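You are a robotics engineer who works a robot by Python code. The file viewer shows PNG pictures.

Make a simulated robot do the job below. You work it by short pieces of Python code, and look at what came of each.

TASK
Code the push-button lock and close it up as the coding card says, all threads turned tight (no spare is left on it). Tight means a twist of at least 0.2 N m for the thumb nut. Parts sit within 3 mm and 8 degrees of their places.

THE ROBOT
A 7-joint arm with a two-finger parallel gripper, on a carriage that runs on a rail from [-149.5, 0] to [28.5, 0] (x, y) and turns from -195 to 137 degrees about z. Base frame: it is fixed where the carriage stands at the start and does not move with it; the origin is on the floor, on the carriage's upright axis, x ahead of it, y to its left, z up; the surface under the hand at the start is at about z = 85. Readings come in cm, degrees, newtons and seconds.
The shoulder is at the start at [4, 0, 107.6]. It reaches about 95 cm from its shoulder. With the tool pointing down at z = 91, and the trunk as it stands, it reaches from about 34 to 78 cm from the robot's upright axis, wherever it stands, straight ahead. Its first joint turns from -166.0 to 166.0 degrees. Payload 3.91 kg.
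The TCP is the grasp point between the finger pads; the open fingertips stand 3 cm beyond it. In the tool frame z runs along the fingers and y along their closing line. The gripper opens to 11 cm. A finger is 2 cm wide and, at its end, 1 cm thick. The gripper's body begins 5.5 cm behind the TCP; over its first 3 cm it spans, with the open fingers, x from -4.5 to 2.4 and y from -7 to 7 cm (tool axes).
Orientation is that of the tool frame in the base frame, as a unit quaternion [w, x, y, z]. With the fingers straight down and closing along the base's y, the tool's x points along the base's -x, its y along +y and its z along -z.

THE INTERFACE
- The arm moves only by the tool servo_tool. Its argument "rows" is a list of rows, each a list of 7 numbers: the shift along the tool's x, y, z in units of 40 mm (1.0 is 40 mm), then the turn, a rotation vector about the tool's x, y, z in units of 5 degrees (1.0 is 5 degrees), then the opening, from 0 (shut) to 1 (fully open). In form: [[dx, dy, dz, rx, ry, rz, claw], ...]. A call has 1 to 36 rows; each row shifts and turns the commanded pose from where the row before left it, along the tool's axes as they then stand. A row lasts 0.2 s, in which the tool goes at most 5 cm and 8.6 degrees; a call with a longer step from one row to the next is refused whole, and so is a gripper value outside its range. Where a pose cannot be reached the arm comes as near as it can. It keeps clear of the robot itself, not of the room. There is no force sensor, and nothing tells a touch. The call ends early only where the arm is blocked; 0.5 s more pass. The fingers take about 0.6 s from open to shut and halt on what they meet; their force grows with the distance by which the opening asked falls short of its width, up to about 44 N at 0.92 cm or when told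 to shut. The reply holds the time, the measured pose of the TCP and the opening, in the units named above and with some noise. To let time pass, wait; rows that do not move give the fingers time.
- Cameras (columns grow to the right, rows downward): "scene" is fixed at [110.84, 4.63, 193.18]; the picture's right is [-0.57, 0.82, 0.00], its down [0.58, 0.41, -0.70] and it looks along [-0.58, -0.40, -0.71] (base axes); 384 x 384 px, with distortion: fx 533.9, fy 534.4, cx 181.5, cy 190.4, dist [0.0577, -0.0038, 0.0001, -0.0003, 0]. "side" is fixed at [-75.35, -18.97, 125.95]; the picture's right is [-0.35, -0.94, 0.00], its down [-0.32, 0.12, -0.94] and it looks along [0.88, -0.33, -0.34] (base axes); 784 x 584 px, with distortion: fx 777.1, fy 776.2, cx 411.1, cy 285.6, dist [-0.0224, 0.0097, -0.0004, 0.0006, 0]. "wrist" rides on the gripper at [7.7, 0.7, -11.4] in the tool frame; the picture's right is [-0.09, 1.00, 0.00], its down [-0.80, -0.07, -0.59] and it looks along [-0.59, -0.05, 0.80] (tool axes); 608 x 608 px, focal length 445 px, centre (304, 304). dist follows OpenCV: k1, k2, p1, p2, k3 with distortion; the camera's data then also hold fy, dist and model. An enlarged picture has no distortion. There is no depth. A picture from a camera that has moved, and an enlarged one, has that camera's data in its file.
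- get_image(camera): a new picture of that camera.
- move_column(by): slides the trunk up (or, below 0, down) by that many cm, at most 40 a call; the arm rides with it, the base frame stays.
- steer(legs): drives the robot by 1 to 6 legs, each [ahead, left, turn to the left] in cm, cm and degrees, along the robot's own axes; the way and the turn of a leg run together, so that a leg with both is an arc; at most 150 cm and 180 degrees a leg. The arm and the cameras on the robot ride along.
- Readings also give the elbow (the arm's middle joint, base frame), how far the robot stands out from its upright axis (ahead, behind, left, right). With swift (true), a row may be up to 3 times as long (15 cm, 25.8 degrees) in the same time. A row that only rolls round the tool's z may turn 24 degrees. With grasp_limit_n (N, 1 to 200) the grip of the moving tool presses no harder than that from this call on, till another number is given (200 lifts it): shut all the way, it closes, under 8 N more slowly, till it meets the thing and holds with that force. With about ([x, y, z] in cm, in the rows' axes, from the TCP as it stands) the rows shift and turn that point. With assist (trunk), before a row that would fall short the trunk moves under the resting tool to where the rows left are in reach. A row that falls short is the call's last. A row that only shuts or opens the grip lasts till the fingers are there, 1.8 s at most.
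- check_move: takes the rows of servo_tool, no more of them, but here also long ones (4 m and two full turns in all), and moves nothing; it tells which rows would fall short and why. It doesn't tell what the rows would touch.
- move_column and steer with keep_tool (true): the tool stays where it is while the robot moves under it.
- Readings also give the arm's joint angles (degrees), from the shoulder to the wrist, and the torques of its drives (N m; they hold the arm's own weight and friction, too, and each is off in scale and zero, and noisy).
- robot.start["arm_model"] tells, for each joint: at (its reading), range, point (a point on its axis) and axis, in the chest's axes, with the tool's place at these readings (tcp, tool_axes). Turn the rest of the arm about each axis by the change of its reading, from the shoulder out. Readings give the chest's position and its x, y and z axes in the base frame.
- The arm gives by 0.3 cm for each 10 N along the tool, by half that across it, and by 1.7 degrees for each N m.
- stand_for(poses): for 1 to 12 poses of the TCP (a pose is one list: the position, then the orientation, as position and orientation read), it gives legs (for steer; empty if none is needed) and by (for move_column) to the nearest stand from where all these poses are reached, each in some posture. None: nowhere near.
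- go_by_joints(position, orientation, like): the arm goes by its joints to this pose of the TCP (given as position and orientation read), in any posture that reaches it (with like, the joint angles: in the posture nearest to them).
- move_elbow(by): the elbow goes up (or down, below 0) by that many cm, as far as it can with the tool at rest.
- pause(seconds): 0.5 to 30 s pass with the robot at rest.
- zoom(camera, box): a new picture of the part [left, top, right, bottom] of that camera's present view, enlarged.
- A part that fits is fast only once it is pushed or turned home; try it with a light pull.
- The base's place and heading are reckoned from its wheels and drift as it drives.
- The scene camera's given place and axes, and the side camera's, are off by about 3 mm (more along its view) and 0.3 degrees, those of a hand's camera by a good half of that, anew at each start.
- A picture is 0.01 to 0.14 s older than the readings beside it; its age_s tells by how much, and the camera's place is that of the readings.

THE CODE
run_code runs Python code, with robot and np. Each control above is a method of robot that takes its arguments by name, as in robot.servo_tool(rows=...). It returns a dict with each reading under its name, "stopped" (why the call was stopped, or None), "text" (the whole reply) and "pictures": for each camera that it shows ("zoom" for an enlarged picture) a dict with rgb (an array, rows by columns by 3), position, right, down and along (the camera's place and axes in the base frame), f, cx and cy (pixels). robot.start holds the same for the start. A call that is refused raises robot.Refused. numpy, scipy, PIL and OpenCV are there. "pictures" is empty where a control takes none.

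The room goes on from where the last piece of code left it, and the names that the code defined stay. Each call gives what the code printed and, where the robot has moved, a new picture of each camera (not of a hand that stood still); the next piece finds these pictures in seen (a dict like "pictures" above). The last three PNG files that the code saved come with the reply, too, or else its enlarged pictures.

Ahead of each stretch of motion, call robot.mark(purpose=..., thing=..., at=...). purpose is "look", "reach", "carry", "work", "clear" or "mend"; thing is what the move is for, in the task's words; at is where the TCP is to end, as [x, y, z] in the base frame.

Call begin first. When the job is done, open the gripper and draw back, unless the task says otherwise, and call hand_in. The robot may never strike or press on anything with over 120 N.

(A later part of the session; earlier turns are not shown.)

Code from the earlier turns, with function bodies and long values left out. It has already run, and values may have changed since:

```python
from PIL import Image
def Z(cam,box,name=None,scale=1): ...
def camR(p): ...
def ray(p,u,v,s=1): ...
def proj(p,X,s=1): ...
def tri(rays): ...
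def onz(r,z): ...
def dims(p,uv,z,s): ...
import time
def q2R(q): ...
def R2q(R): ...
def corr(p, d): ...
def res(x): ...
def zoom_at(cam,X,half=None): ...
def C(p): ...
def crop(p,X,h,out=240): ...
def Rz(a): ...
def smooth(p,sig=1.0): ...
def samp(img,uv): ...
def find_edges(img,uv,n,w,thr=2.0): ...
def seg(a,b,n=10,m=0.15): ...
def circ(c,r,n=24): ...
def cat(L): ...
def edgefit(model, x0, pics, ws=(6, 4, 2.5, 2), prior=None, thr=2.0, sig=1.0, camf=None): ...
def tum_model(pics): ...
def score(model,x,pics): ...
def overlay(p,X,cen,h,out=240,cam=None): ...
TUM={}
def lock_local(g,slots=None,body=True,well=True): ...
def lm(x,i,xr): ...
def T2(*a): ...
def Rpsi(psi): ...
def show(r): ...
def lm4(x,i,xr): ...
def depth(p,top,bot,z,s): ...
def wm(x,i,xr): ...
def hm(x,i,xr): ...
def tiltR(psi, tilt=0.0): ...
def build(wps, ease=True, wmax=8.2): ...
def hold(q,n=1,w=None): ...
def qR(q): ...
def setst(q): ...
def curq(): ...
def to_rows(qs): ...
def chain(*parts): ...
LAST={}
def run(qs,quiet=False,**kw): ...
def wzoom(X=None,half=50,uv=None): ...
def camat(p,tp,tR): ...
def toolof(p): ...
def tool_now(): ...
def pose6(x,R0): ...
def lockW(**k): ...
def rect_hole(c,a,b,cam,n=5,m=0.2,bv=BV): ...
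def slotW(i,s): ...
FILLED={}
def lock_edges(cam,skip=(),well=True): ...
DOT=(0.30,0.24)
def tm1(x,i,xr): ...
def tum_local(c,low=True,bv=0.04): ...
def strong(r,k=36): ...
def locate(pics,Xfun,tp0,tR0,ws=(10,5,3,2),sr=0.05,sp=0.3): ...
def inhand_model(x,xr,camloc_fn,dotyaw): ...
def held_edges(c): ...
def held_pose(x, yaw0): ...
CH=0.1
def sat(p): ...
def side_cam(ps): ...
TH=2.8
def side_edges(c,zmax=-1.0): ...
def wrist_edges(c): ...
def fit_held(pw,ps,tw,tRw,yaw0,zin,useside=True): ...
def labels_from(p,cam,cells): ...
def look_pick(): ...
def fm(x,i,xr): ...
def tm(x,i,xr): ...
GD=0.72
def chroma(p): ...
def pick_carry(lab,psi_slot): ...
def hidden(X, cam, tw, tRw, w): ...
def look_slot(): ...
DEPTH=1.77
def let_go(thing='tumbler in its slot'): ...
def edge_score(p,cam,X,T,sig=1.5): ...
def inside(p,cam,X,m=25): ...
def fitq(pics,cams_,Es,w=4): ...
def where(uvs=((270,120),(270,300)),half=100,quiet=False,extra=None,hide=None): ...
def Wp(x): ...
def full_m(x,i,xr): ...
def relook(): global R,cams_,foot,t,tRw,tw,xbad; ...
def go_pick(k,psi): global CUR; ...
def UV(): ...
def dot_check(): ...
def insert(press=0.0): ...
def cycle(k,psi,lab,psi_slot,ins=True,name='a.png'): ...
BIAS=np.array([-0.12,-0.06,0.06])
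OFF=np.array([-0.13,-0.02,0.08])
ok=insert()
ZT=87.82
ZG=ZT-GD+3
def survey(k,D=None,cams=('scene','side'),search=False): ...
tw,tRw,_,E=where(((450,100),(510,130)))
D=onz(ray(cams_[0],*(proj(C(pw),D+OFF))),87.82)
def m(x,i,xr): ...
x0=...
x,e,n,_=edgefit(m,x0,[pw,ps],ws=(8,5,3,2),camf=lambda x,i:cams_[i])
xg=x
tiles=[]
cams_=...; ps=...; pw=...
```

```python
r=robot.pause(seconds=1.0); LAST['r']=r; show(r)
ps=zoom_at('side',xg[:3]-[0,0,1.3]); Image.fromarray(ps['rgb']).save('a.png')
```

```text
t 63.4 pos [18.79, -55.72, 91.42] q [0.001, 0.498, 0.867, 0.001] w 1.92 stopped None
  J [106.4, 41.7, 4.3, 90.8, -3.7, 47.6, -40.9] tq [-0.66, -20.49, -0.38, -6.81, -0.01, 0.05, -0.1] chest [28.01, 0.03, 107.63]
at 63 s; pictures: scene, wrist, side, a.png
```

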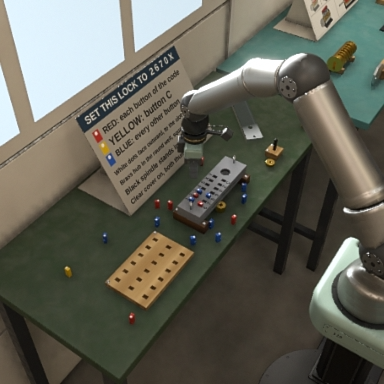

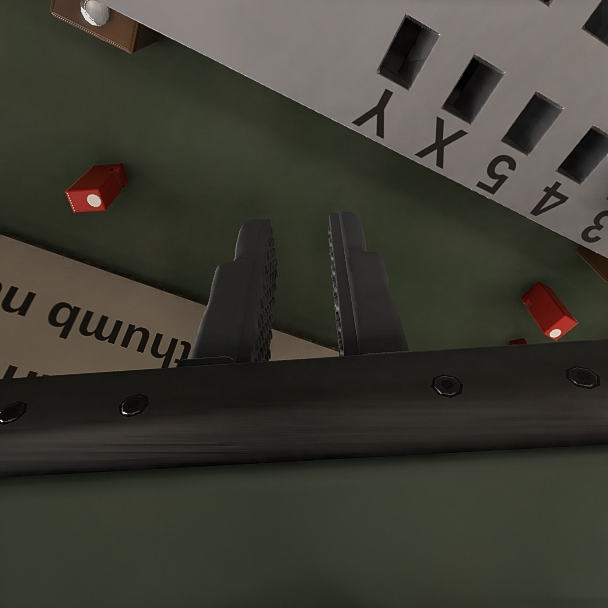

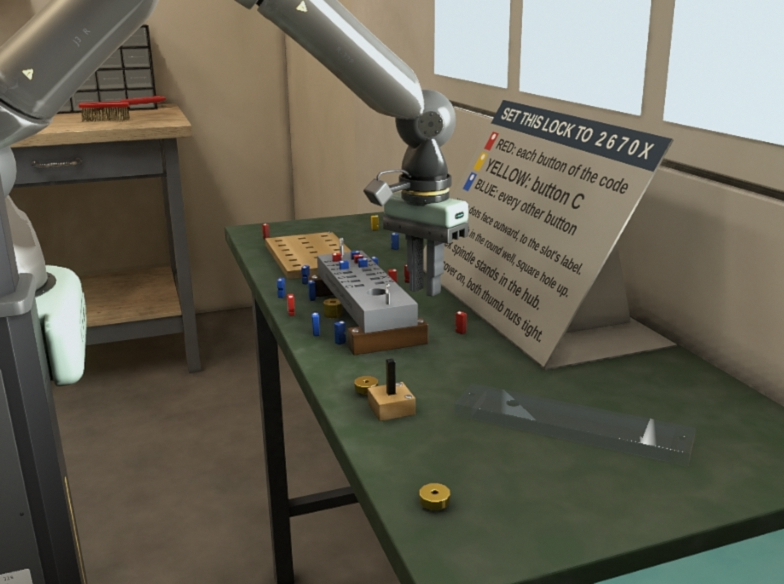

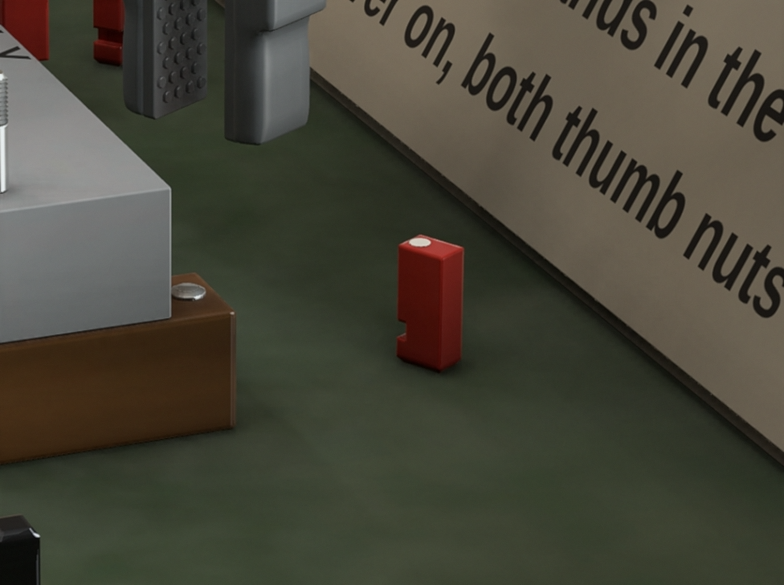

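```python
tw,tRw,_,E=where(((450,100),(510,130)))
pw=wzoom(uv=(96,190)); cams_=[camat(pw,tw,tRw),C(ps)]
pf=dict(robot.get_image(camera='wrist')['pictures']['wrist']); D=onz(ray(camat(pf,tw,tRw),94.5,201),87.82)
x0=max([np.r_[D+[u,v,0]-DOT[0]*Rz(a)[:,0],a] for a in range(10,50,3) for u in(-.06,0,.06) for v in(-.06,0,.06)],key=lambda x:edge_score(pw,cams_[0],*m(x,0,x)).mean())
x,e,n,_=edgefit(m,x0,[pw,ps],ws=(8,5,3,2),camf=lambda x,i:cams_[i]); q=fitq([pw,ps],cams_,[m(x,i,x) for i in(0,1)]); print('r_g now',x,e,q)
assert q>0.7 and abs(x[2]-87.8)<0.1
TUM['r_g']=x; T=x[:3]+BIAS; CUR=dict(k='r_g',psi=x[3]+90)
robot.mark(purpose='mend',thing='red tumbler that slid away',at=[float(T[0]),float(T[1]),ZG+1.5])
run(chain([dict(p=np.r_[T[:2],ZG+1.5],psi=x[3]+90,v=2.5)]))
im0=look_pick(); Image.fromarray(im0).save('b.png')
d=CUR['x'][:2]-CUR['tp'][:2]; assert np.hypot(*d)<0.4 and abs(CUR['dpsi'])<5
pick_carry('7',180.0); im=look_slot()
```

```text
tool [ 18.881 -55.646  91.503] cmd-true [ 0.177 -0.058  0.097] cam-true [-0.115  0.046  0.054] read-true [-0.091 -0.074 -0.083] dr [0.006 0.008 0.01 ] inliers 0.71
r_g now [ 11.381 -57.826  87.802  28.727] 0.5105281337127684 0.7916666666666666
t=64.8 rows=5 pos=[11.06, -58.01, 91.48] err=[-0.201 -0.124 -0.12 ] rot=[-0.018 -0.256  0.19 ] w=1.92 stopped=None
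   J [112.2, 47.5, 3.4, 79.3, -2.9, 53.3, -46.9] tq [-0.45, -22.1, -0.84, -6.79, -0.22, -0.09, -0.06] chest z 107.63
r_g vs map [ 0.019  0.113 -0.066  0.888] in tool [0.006 0.305 3.64 ] dpsi 0.71 res 0.44 133
grip 1.11 zin 2.1671603129532997
t=69.9 rows=14 pos=[27.91, -46.18, 96.23] err=[-0.026  0.008 -0.098] rot=[-0.    -0.115  0.115] w=1.11 stopped=None
   J [110.6, 25.6, 18.7, 112.8, -11.5, 43.4, -85.1] tq [-0.67, -15.53, -0.06, -6.75, -0.17, -0.15, -0.06] chest z 107.66
tool [ 28.008 -46.169  96.224] cmd-true [-0.071 -0.018  0.104] cam-true [-0.084  0.094  0.132] read-true [-0.098 -0.011  0.006] dr [-0.006 -0.001  0.006] inliers 0.91
in hand [ 0.153  0.037  1.991  0.987 -0.645 -0.026] res 0.3 174 | foot-slot [-0.151 -0.057  0.666] axis [-0.015  0.018  1.   ] yaw err 0.05
at 70 s; pictures: scene, wrist, side, b.png, a.png
```

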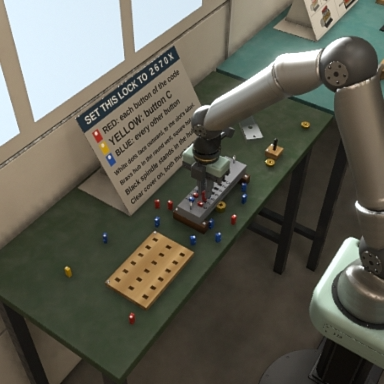

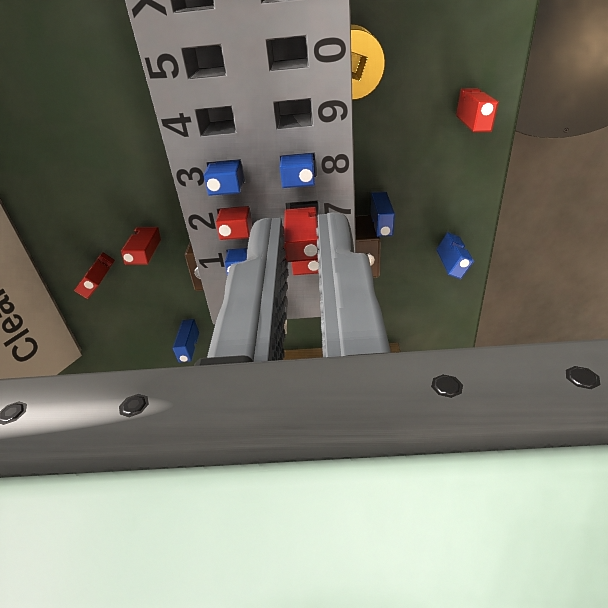

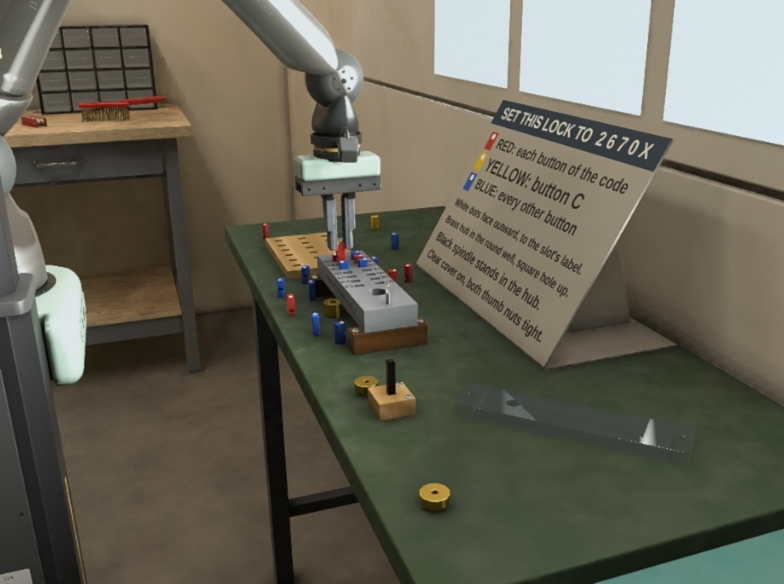

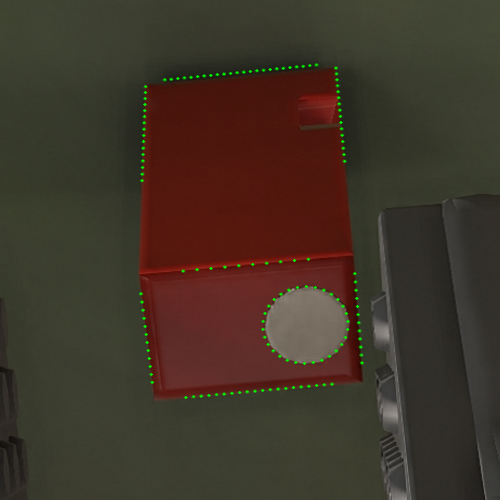

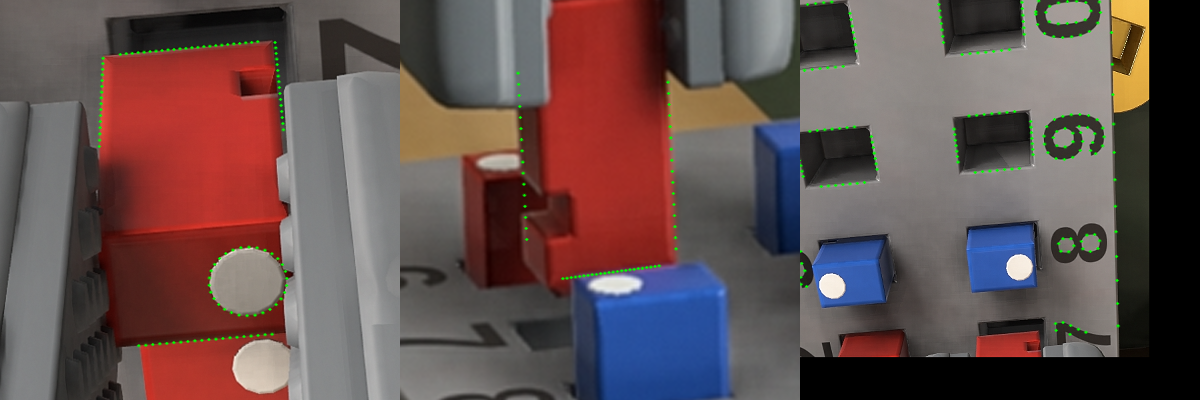

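```python
def boxhit(o,D,lo,hi):
    with np.errstate(divide='ignore',invalid='ignore'):
        a=(np.array(lo)-o)/D; b=(np.array(hi)-o)/D
    t0=np.minimum(a,b).max(1); t1=np.maximum(a,b).min(1); return (t0<t1)&(t1>0)&(t0<1)
STUDS=[np.array([10.71,-47.52,90.77]),np.array([32.36,-47.52,90.77])]
def hid_side(X,cam,g=0.2):
    h=np.zeros(len(X),bool)
    for (i,s) in FILLED:
        c=slotW(i,s); h|=boxhit(cam,X-cam,c+[-.45,-.6-g,0],c+[.45,.6+g,1.03+g])
    c=STUDS[0]; h|=boxhit(cam,X-cam,c+[-.3,-.3-g,0],c+[.3,.3+g,2.6+g]); return h
def side_cam(ps):
    c=C(ps); X,T=lock_edges(c['position']); k=~hid_side(X,c['position'],0.1); E=(X[k],T[k])
    def cf(x,i):
        q=dict(c); q['cx']=c['cx']+x[0]; q['cy']=c['cy']+x[1]; return q
    return cf([0.3,0.5],0),np.array([0.3,0.5])
def look_slot(name='a.png'):
    S=CUR['S']; tw,tRw,pics,E=where(UV()); pw=wzoom(uv=(303,235)); ps=zoom_at('side',S+[0,0,1])
    cw_=camat(pw,tw,tRw); cs_,dsc=side_cam(ps); cams_=[cw_,cs_]; yaw0=CUR['yaw0']; zin=CUR['zin']-0.04
    def W(x):
        t,R=held_pose(x,yaw0); return tw+tRw@t,tRw@R
    def m(x,i,xr):
        t,R=W(xr); c=R.T@(cams_[i]['position']-t); X,T=(wrist_edges,side_edges)[i](c)
        if i==0: X[np.abs(X[:,2]+TH-CH)<1e-6,2]+=0.04
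        else:
            sx,sy=np.sign(c[:2]); X,T=cat([(X,T),seg((sx*.5,-.3,-TH+.01),(sx*.5,.3,-TH+.01),10,.1)])
            k=~hid_side(X@R.T+t,cs_['position']); k[0]=True; X,T=X[k],T[k]
        t,R=W(x); return X@R.T+t,T@R.T
    def sc(x):
        t,R=W(x); f=lambda r:samp(sat(pw),proj(cw_,circ((DOT[0],0,0.02),r,24)[0]@R.T+t)[None]).mean()
        return f(0.27)-f(0.21)-f(0.1)
    x0=max([np.array([a,b,zin,0,0,0]) for a in np.arange(-.5,.51,.02) for b in np.arange(-.08,.081,.02)],key=sc)
    cp=[chroma(pw),chroma(ps)]
    x,e,n,obs=edgefit(m,x0,cp,ws=(6,4,3,2),camf=lambda x,i:cams_[i],prior=lambda x:strong([(x[2]-zin)/0.02,x[3]/0.5,x[4]/2,x[5]/3],9),thr=1.2)
    qw=fitq(cp[:1],cams_[:1],[m(x,0,x)])
    t,R=W(x); foot=t+R@[0,0,-TH]; yaw=(np.degrees(np.arctan2(R[1,0],R[0,0]))-90*CUR['slot'][1]+180)%360-180
    im=np.hstack([overlay(pw,m(x,0,x)[0],t-[0,0,1.1],220,400,cw_),overlay(ps,m(x,1,x)[0],foot+[0,0,0.6],75,400,cs_),overlay(pics[0],E[0],S+tRw@[2.8,0,0],300,400,camat(pics[0],tw,tRw))])
    CUR.update(foot=foot,axis=R[:,2],yaw=yaw,tw=tw,xh=x,qw=qw)
    print('in hand',x,'zin',round(zin,3),'inl',round(qw,2),'| foot-slot',foot-S,'axis',R[:,2],'yaw err',round(yaw,2))
    Image.fromarray(im).save(name); return im
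im=look_slot()
```

```text
tool [ 28.007 -46.169  96.225] cmd-true [-0.071 -0.019  0.103] cam-true [-0.084  0.094  0.131] read-true [-0.097 -0.011  0.005] dr [-0.006 -0.002  0.008] inliers 0.91
in hand [ 0.07   0.028  2.131  1.096 -0.173 -0.185] zin 2.127 inl 0.96 | foot-slot [-0.09  -0.071  0.526] axis [-0.007  0.02   1.   ] yaw err 0.21
at 70 s; pictures: a.png
```

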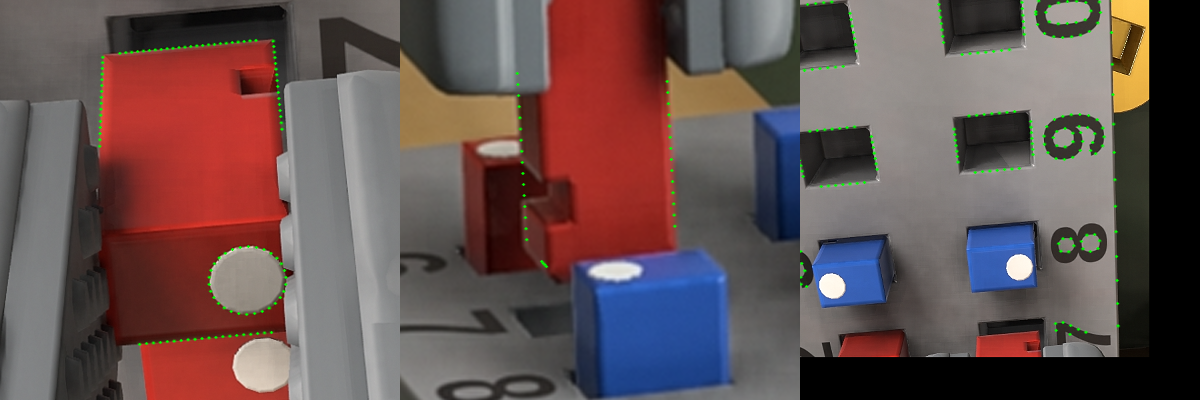

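```python
ok=insert(); print(ok); assert ok
GD=0.66; ZG=ZT-GD+3
cycle('b_e',228.9,'9',180.0,ins=False)
```

```text
tool [ 28.036 -46.061  95.405] cmd-true [-0.01  -0.055  0.117] cam-true [-0.225 -0.027  0.097] read-true [-0.116  0.041  0.015] dr [-0.005  0.004  0.03 ] inliers 0.89
  dot moved [0.002 0.002] 0.25 foot-slot [-0.058  0.034 -0.294] top-slot [-0.08   0.092  2.505]
tool [ 28.041 -46.159  93.977] cmd-true [0.027 0.005 0.069] cam-true [-0.254  0.076  0.111] read-true [-0.101  0.079  0.043] dr [-0.008 -0.001  0.022] inliers 0.85
  dot moved [0.001 0.001] 0.28 foot-slot [-0.055 -0.055 -1.722] top-slot [-0.076 -0.002  1.078]
True
b_e vs map [-0.039  0.003 -0.112  0.075] in tool [-0.035 -0.101  3.804] dpsi -0.3 res 0.72 148
grip 1.13 zin 2.2562861650146573
t=79.5 rows=12 pos=[24.03, -46.19, 96.17] err=[-0.106 -0.002 -0.218] rot=[-0.115  0.115  0.344] w=1.13 stopped=None
   J [115.9, 26.4, 19.7, 111.7, -12.8, 43.8, -89.0] tq [-0.9, -15.98, -0.01, -5.98, -0.13, 0.0, 0.0] chest z 107.67
tool [ 24.082 -46.296  96.216] cmd-true [0.054 0.108 0.172] cam-true [-0.095 -0.026  0.021] read-true [-0.052  0.106 -0.046] dr [ 0.019  0.005 -0.013] inliers 0.79
in hand [-0.019  0.02   2.31   0.038  0.041  0.662] zin 2.216 inl 0.99 | foot-slot [-0.164 -0.166  0.338] axis [0.002 0.004 1.   ] yaw err -0.32
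at 80 s; pictures: scene, wrist, side, a.png
```

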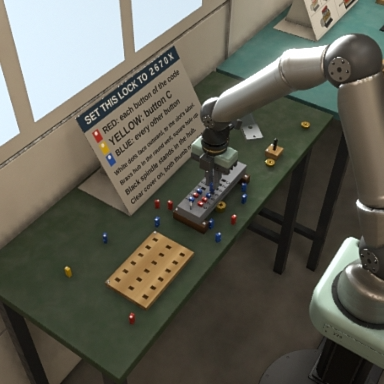

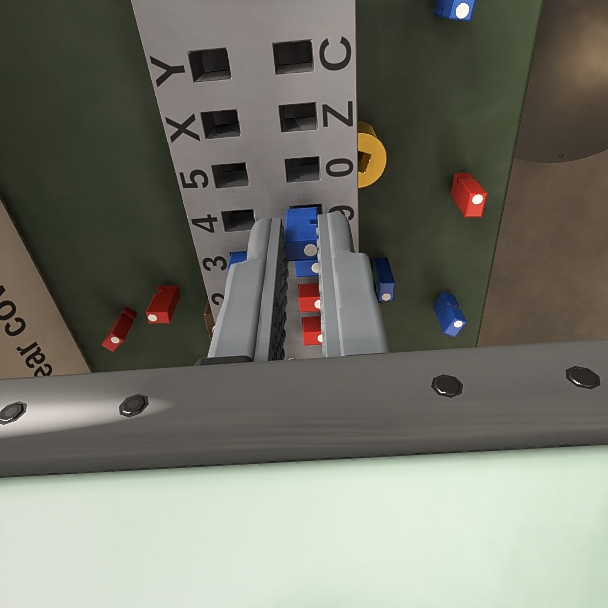

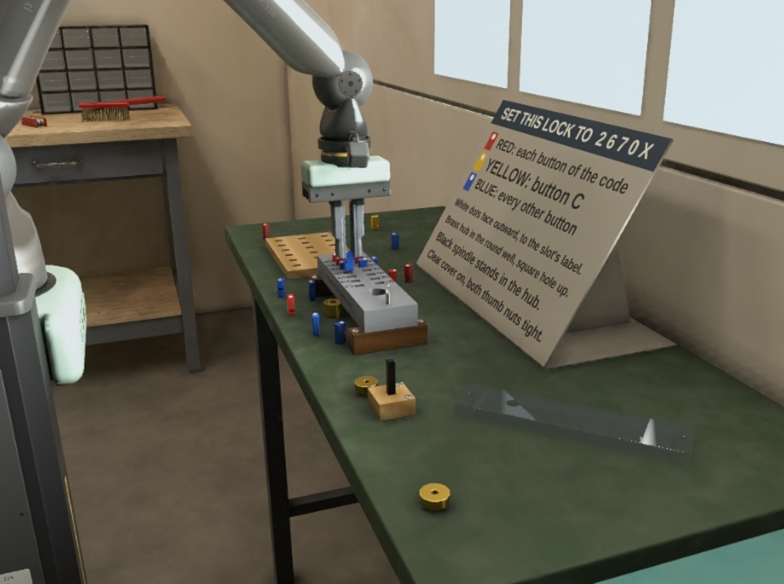

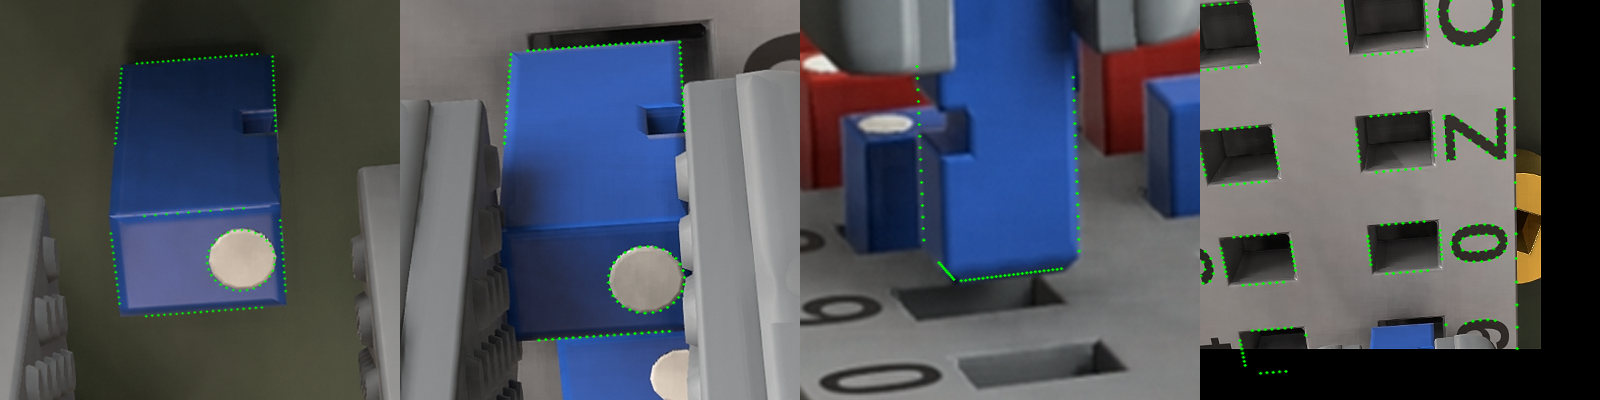

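```python
ok=insert(); print(ok); assert ok
BIAS=np.array([-0.04,-0.02,0.1])
cycle('b_f',242.8,'Z',180.0,ins=False)
```

```text
tool [ 24.247 -46.061  95.591] cmd-true [0.053 0.039 0.18 ] cam-true [-0.184 -0.084  0.12 ] read-true [-0.117 -0.079  0.089] dr [ 0.008  0.009 -0.016] inliers 0.77
  dot moved [0.003 0.001] 0.29 foot-slot [-0.006  0.048 -0.288] top-slot [0.003 0.07  2.512]
tool [ 24.228 -46.077  94.2  ] cmd-true [0.073 0.02  0.088] cam-true [-0.141 -0.103  0.129] read-true [-0.038  0.007  0.01 ] dr [ 0.015  0.008 -0.028] inliers 0.73
  dot moved [0.003 0.002] 0.29 foot-slot [-0.018  0.042 -1.679] top-slot [-0.012  0.058  1.121]
True
b_f vs map [-0.009 -0.031  0.01   1.713] in tool [ 0.118 -0.123  3.731] dpsi 0.79 res 0.6 135
grip 1.1 zin 2.2793334932361233
t=90.2 rows=14 pos=[20.48, -46.07, 96.3] err=[ 0.064  0.077 -0.128] rot=[0.    0.229 0.229] w=1.1 stopped=None
   J [120.3, 27.1, 20.0, 110.4, -13.1, 44.6, -93.2] tq [-0.45, -15.94, 0.55, -6.45, -0.18, -0.05, -0.15] chest z 107.65
tool [ 20.459 -46.168  96.229] cmd-true [-0.043  0.02   0.199] cam-true [-0.196 -0.105  0.225] read-true [0.021 0.098 0.071] dr [-0.014  0.003 -0.028] inliers 0.81
in hand [-0.075  0.025  2.265  0.877 -0.086 -0.621] zin 2.239 inl 0.99 | foot-slot [ 0.073 -0.068  0.396] axis [-0.     0.017  1.   ] yaw err 0.95
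at 90 s; pictures: scene, wrist, side, a.png
```

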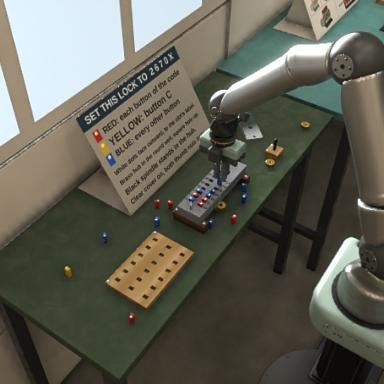

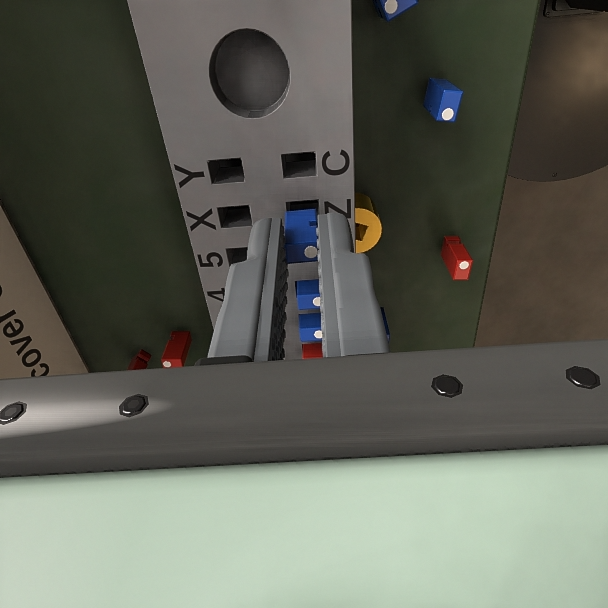

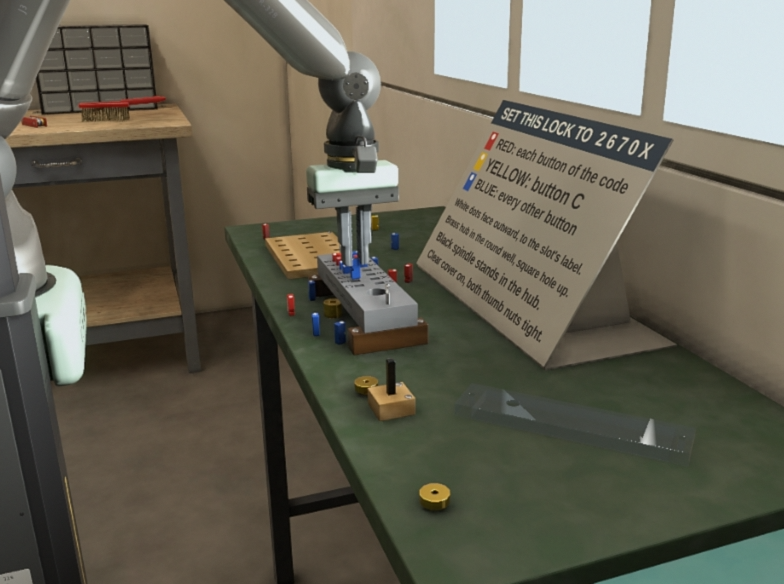

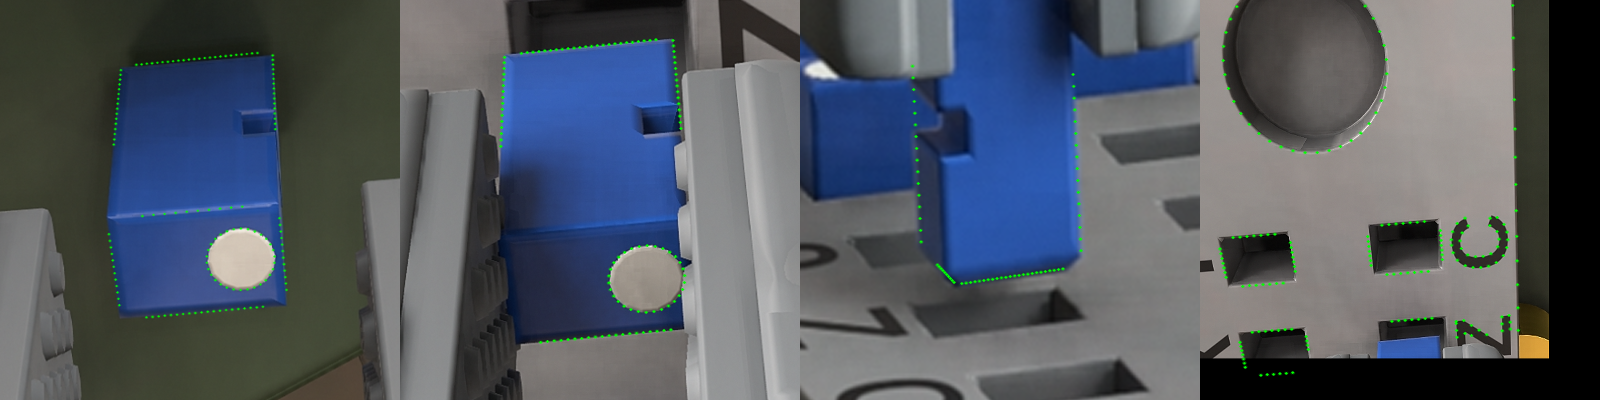

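```python
tw,tRw,pics,E=where(UV(),quiet=True)
p=wzoom(uv=(205,215),half=75); labels_from(p,camat(p,tw,tRw),[(6,-1),(5,-1),(4,-1)])
ok=insert(); print(ok); assert ok
cycle('r_c',174.8,'X',180.0,ins=False)
```

```text
tool [ 20.317 -46.044  95.645] cmd-true [ 0.026 -0.035  0.108] cam-true [-0.061  0.092  0.032] read-true [0.003 0.004 0.015] dr [-0.008 -0.001 -0.041] inliers 0.8
  dot moved [0.001 0.001] 0.2 foot-slot [-0.068  0.051 -0.188] top-slot [-0.068  0.101  2.611]
tool [ 20.335 -46.116  94.098] cmd-true [ 0.049 -0.009  0.073] cam-true [-0.054 -0.114  0.046] read-true [-0.065  0.026  0.032] dr [-0.018 -0.001 -0.023] inliers 0.72
  dot moved [-0.003 -0.001] 0.29 foot-slot [-0.051 -0.018 -1.735] top-slot [-0.05   0.03   1.064]
True
r_c vs map [-0.069  0.019 -0.012  1.417] in tool [0.04  0.067 3.556] dpsi -0.13 res 0.33 124
grip 1.07 zin 2.33810733503816
t=99.0 rows=10 pos=[20.23, -48.9, 96.33] err=[-0.186  0.047 -0.098] rot=[0.344 0.115 0.115] w=1.07 stopped=None
   J [119.0, 30.4, 19.9, 104.6, -13.7, 47.6, -92.2] tq [-0.8, -17.2, 0.96, -6.7, -0.15, -0.06, -0.06] chest z 107.64
tool [ 20.313 -48.933  96.355] cmd-true [ 0.103 -0.014  0.073] cam-true [-0.122  0.055  0.11 ] read-true [-0.083  0.033 -0.025] dr [ 0.002 -0.006 -0.02 ] inliers 0.86
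in hand [-0.088  0.001  2.362 -0.929 -0.026 -0.001] zin 2.298 inl 0.97 | foot-slot [-0.052  0.059  0.425] axis [-0.001 -0.02   1.   ] yaw err 0.08
at 99 s; pictures: scene, wrist, side, a.png
```

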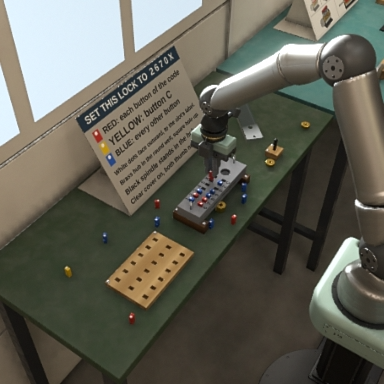

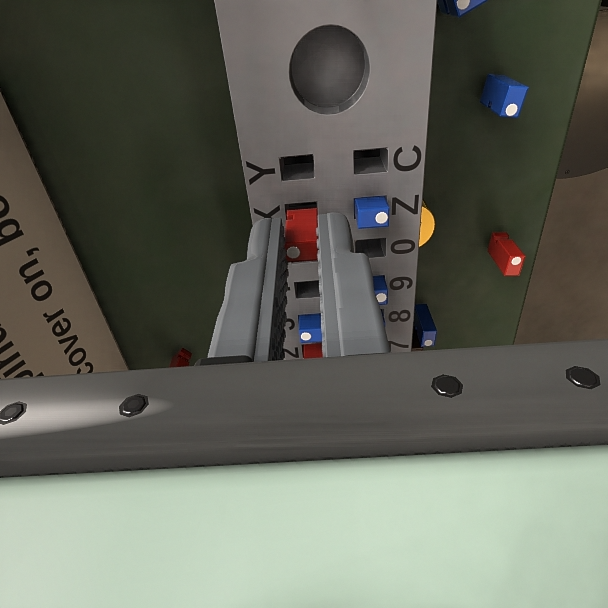

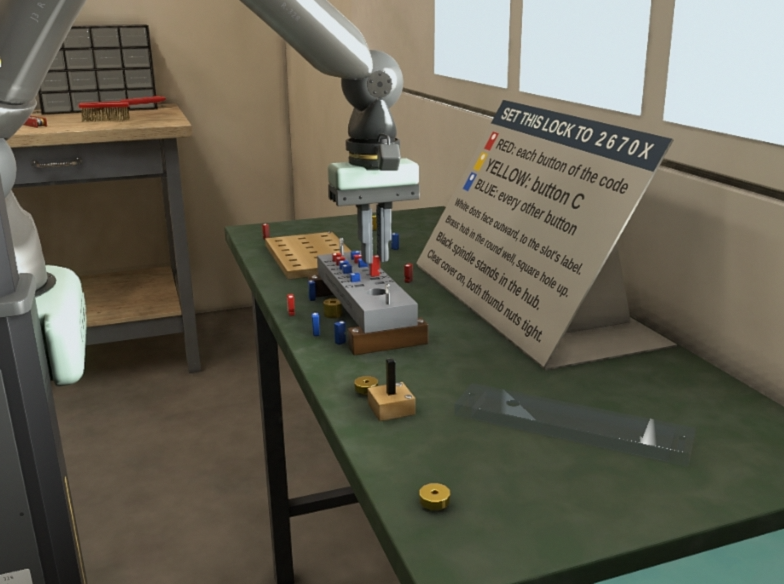

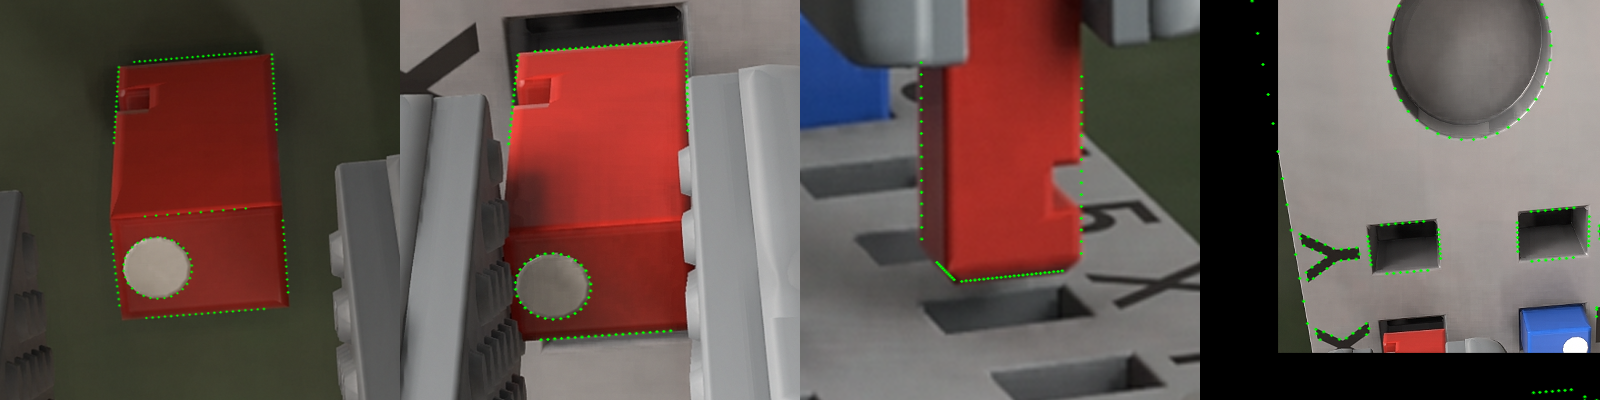

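```python
ok=insert(); print(ok); assert ok
GD=0.70; ZG=ZT-GD+3
cycle('y',176.2,'C',0.0,ins=False)
```

```text
tool [ 20.352 -48.981  95.663] cmd-true [ 0.116 -0.025  0.061] cam-true [-0.171 -0.081  0.051] read-true [-0.092  0.011  0.107] dr [-0.    -0.014  0.014] inliers 0.85
  dot moved [ 0.001 -0.001] 0.38 foot-slot [ 0.011 -0.029 -0.267] top-slot [-0.004 -0.063  2.533]
tool [ 20.351 -48.962  94.192] cmd-true [ 0.115 -0.016  0.028] cam-true [-0.116  0.04   0.084] read-true [-0.101  0.012  0.018] dr [-0.002 -0.014  0.009] inliers 0.81
  dot moved [0. 0.] 0.39 foot-slot [ 0.011 -0.006 -1.738] top-slot [-0.005 -0.041  1.062]
True
y vs map [ 0.045 -0.023 -0.134 -0.525] in tool [ 0.025 -0.176  3.944] dpsi -0.91 res 0.59 148
grip 1.12 zin 2.284634074729638
t=113.3 rows=28 pos=[18.32, -46.1, 96.2] err=[-0.196  0.047 -0.188] rot=[-0.115  0.229  0.344] w=1.12 stopped=None
   J [88.8, 27.9, -22.0, 109.6, 14.3, 44.9, 61.3] tq [-0.08, -15.88, -2.6, -5.69, 0.0, -0.1, -0.11] chest z 107.68
tool [ 18.507 -46.075  96.241] cmd-true [ 0.009 -0.073  0.147] cam-true [-0.145 -0.006  0.079] read-true [-0.187 -0.025 -0.041] dr [ 0.029 -0.005 -0.001] inliers 0.92
in hand [ 0.037  0.01   2.284  0.695 -0.298 -0.416] zin 2.245 inl 0.94 | foot-slot [-0.057  0.075  0.389] axis [ 0.011 -0.012  1.   ] yaw err 0.72
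at 113 s; pictures: scene, wrist, side, a.png
```

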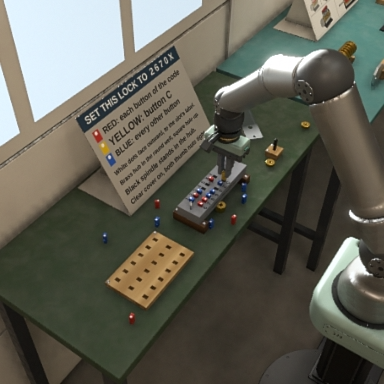

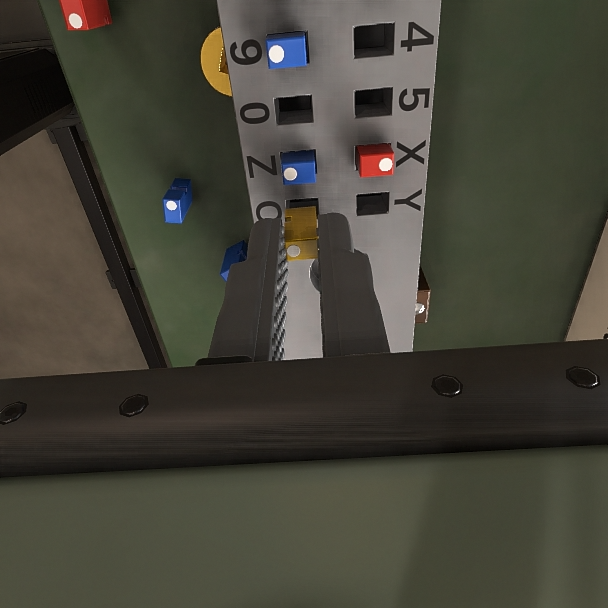

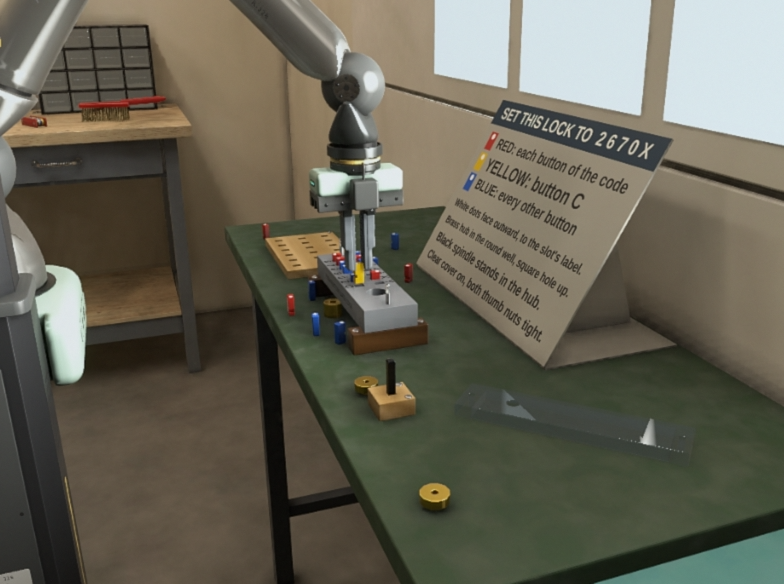

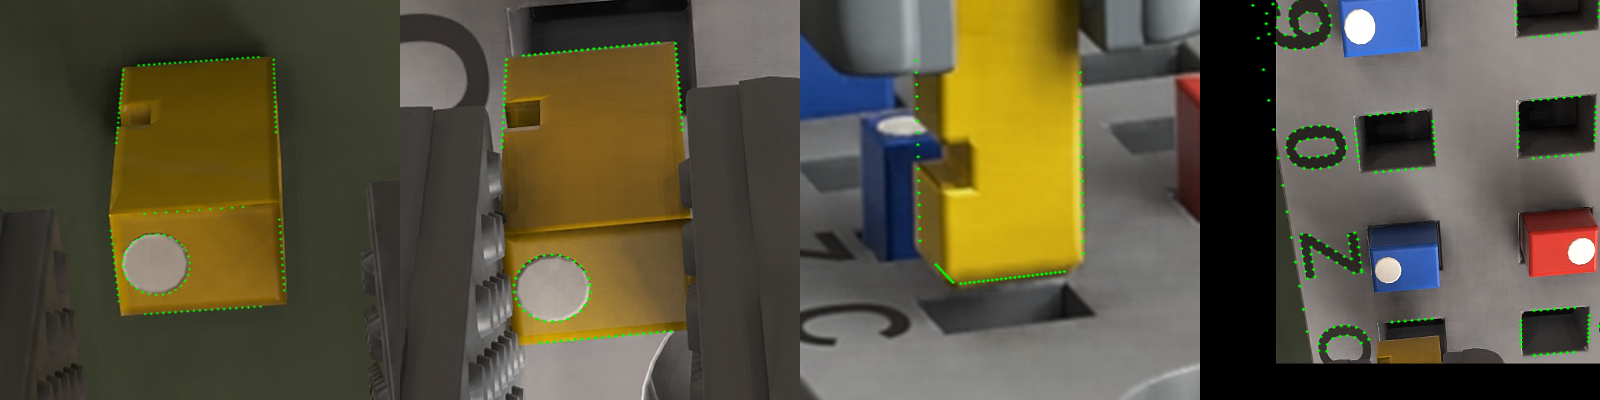

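```python
tw,tRw,pics,E=where(UV(),quiet=True)
p=wzoom(uv=(410,75),half=75); labels_from(p,camat(p,tw,tRw),[(3,-1)])
ok=insert(); print(ok); assert ok
cycle('b_a',122.5,'4',0.0,ins=False)
```

```text
tool [ 18.529 -46.204  95.768] cmd-true [ 0.044 -0.018 -0.049] cam-true [-0.044  0.022  0.028] read-true [-0.059  0.014 -0.048] dr [ 0.028 -0.006  0.087] inliers 0.9
  dot moved [-0.002 -0.004] 0.42 foot-slot [-0.025 -0.047 -0.084] top-slot [ 0.    -0.085  2.715]
check at the mouth failed [0.61, -13.88, -2.88, -5.65, -0.07, -0.44, -0.1]
False
Traceback (most recent call last):
  File "code50", line 4, in <module>
    ok=insert(); print(ok); assert ok
                                   ^^
AssertionError
at 114 s; pictures: scene, wrist, side, 420_zoom.png, 421_zoom.png, 422_zoom.png
```

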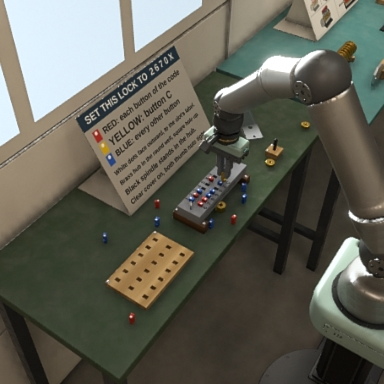

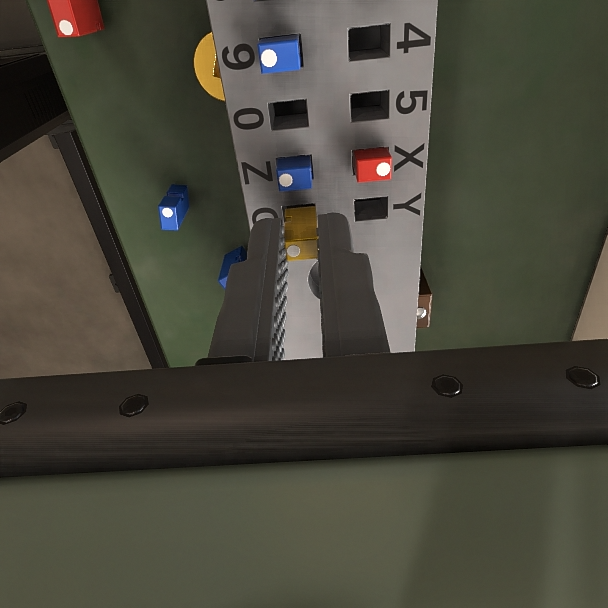

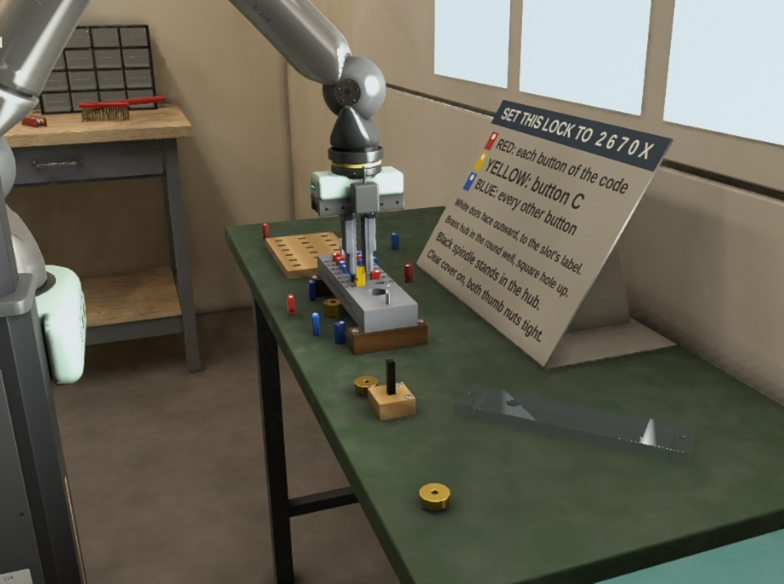

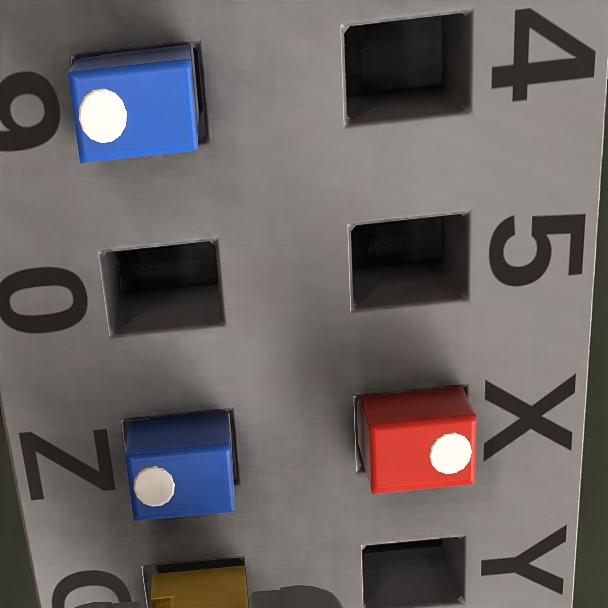

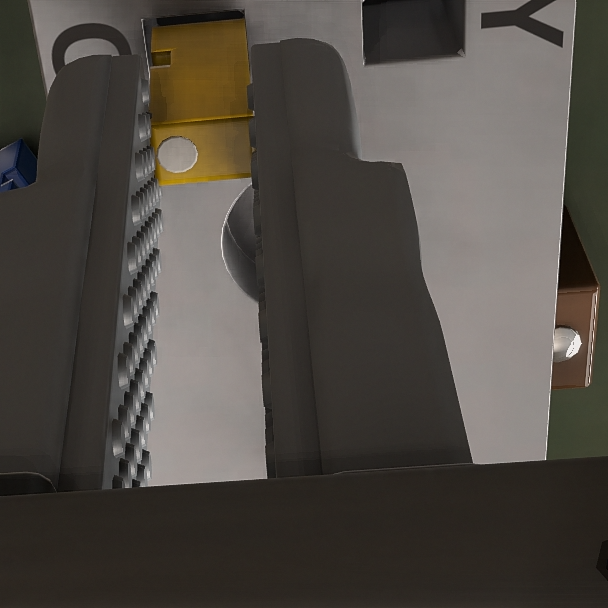

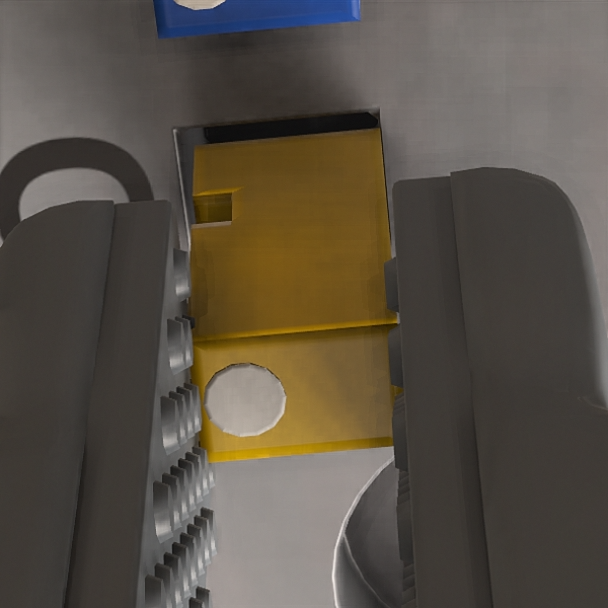

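```python
def finish_insert(top,foot,tw,press=0.0):
    S=CUR['S']; d=S-0.5*(top+foot); dz=min(foot[2]-S[2]+DEPTH+press,tw[2]-3-S[2]-0.08)
    a=curq(); qs=[]
    for z in(0.3,0.7,1):
        q=a.copy(); q[:2]+=0.6*d[:2]; q[2]-=z*dz; qs.append(q)
    run(qs,quiet=True); ok,top,foot,tw=dot_check(); ok=ok and abs(top[2]-S[2]-1.05)<0.2
    if ok: FILLED[CUR['slot']]=CUR['k']
    return ok
a=curq(); q1=a.copy(); q1[:3]+=[0.06,0.07,0.04]; q2=q1.copy(); q2[2]-=0.2
run([q1,q2]); ok,top,foot,tw=dot_check(); assert ok and foot[2]-CUR['S'][2]<-0.2
ok=finish_insert(top,foot,tw); print(ok); assert ok
cycle('b_a',122.5,'4',0.0,ins=False)
```

```text
t=114.8 rows=2 pos=[18.42, -46.18, 95.57] err=[-0.213 -0.028  0.011] rot=[ 0.115 -0.001  0.034] w=1.12 stopped=None
   J [88.9, 28.9, -21.9, 109.7, 15.1, 44.2, 61.5] tq [-0.74, -15.83, -2.41, -6.82, -0.17, -0.09, -0.03] chest z 107.68
tool [ 18.525 -46.148  95.418] cmd-true [ 0.109 -0.004  0.141] cam-true [-0.034 -0.102  0.169] read-true [-0.105 -0.032  0.152] dr [ 0.025 -0.012  0.007] inliers 0.91
  dot moved [-0.002 -0.002] 0.46 foot-slot [-0.017  0.007 -0.433] top-slot [ 0.002 -0.03   2.366]
tool [ 18.533 -46.174  94.111] cmd-true [0.105 0.029 0.111] cam-true [-0.112 -0.081  0.131] read-true [-0.083  0.054  0.079] dr [ 0.016 -0.008  0.009] inliers 0.86
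  dot moved [-0.002 -0.004] 0.43 foot-slot [-0.018 -0.01  -1.741] top-slot [ 0.005 -0.051  1.059]
True
b_a vs map [-0.119  0.144 -0.011  0.151] in tool [-0.049  0.143  3.651] dpsi -0.38 res 0.32 126
grip 1.11 zin 2.4641738312261623
t=127.0 rows=21 pos=[24.1, -48.94, 96.36] err=[-0.116  0.008 -0.028] rot=[ 0.115 -0.115  0.229] w=1.11 stopped=None
   J [83.5, 29.7, -20.2, 106.1, 13.6, 46.7, 69.3] tq [-0.27, -17.28, -2.53, -6.2, -0.05, -0.08, -0.1] chest z 107.65
tool [ 24.176 -49.008  96.285] cmd-true [0.04  0.061 0.103] cam-true [-0.116 -0.012  0.052] read-true [-0.076  0.068  0.075] dr [ 0.001  0.019 -0.017] inliers 0.95
in hand [ 0.041  0.026  2.404  1.429  0.039 -0.02 ] zin 2.424 inl 0.96 | foot-slot [-0.052 -0.017  0.314] axis [ 0.002 -0.029  1.   ] yaw err 0.32
at 127 s; pictures: scene, wrist, side, a.png
```

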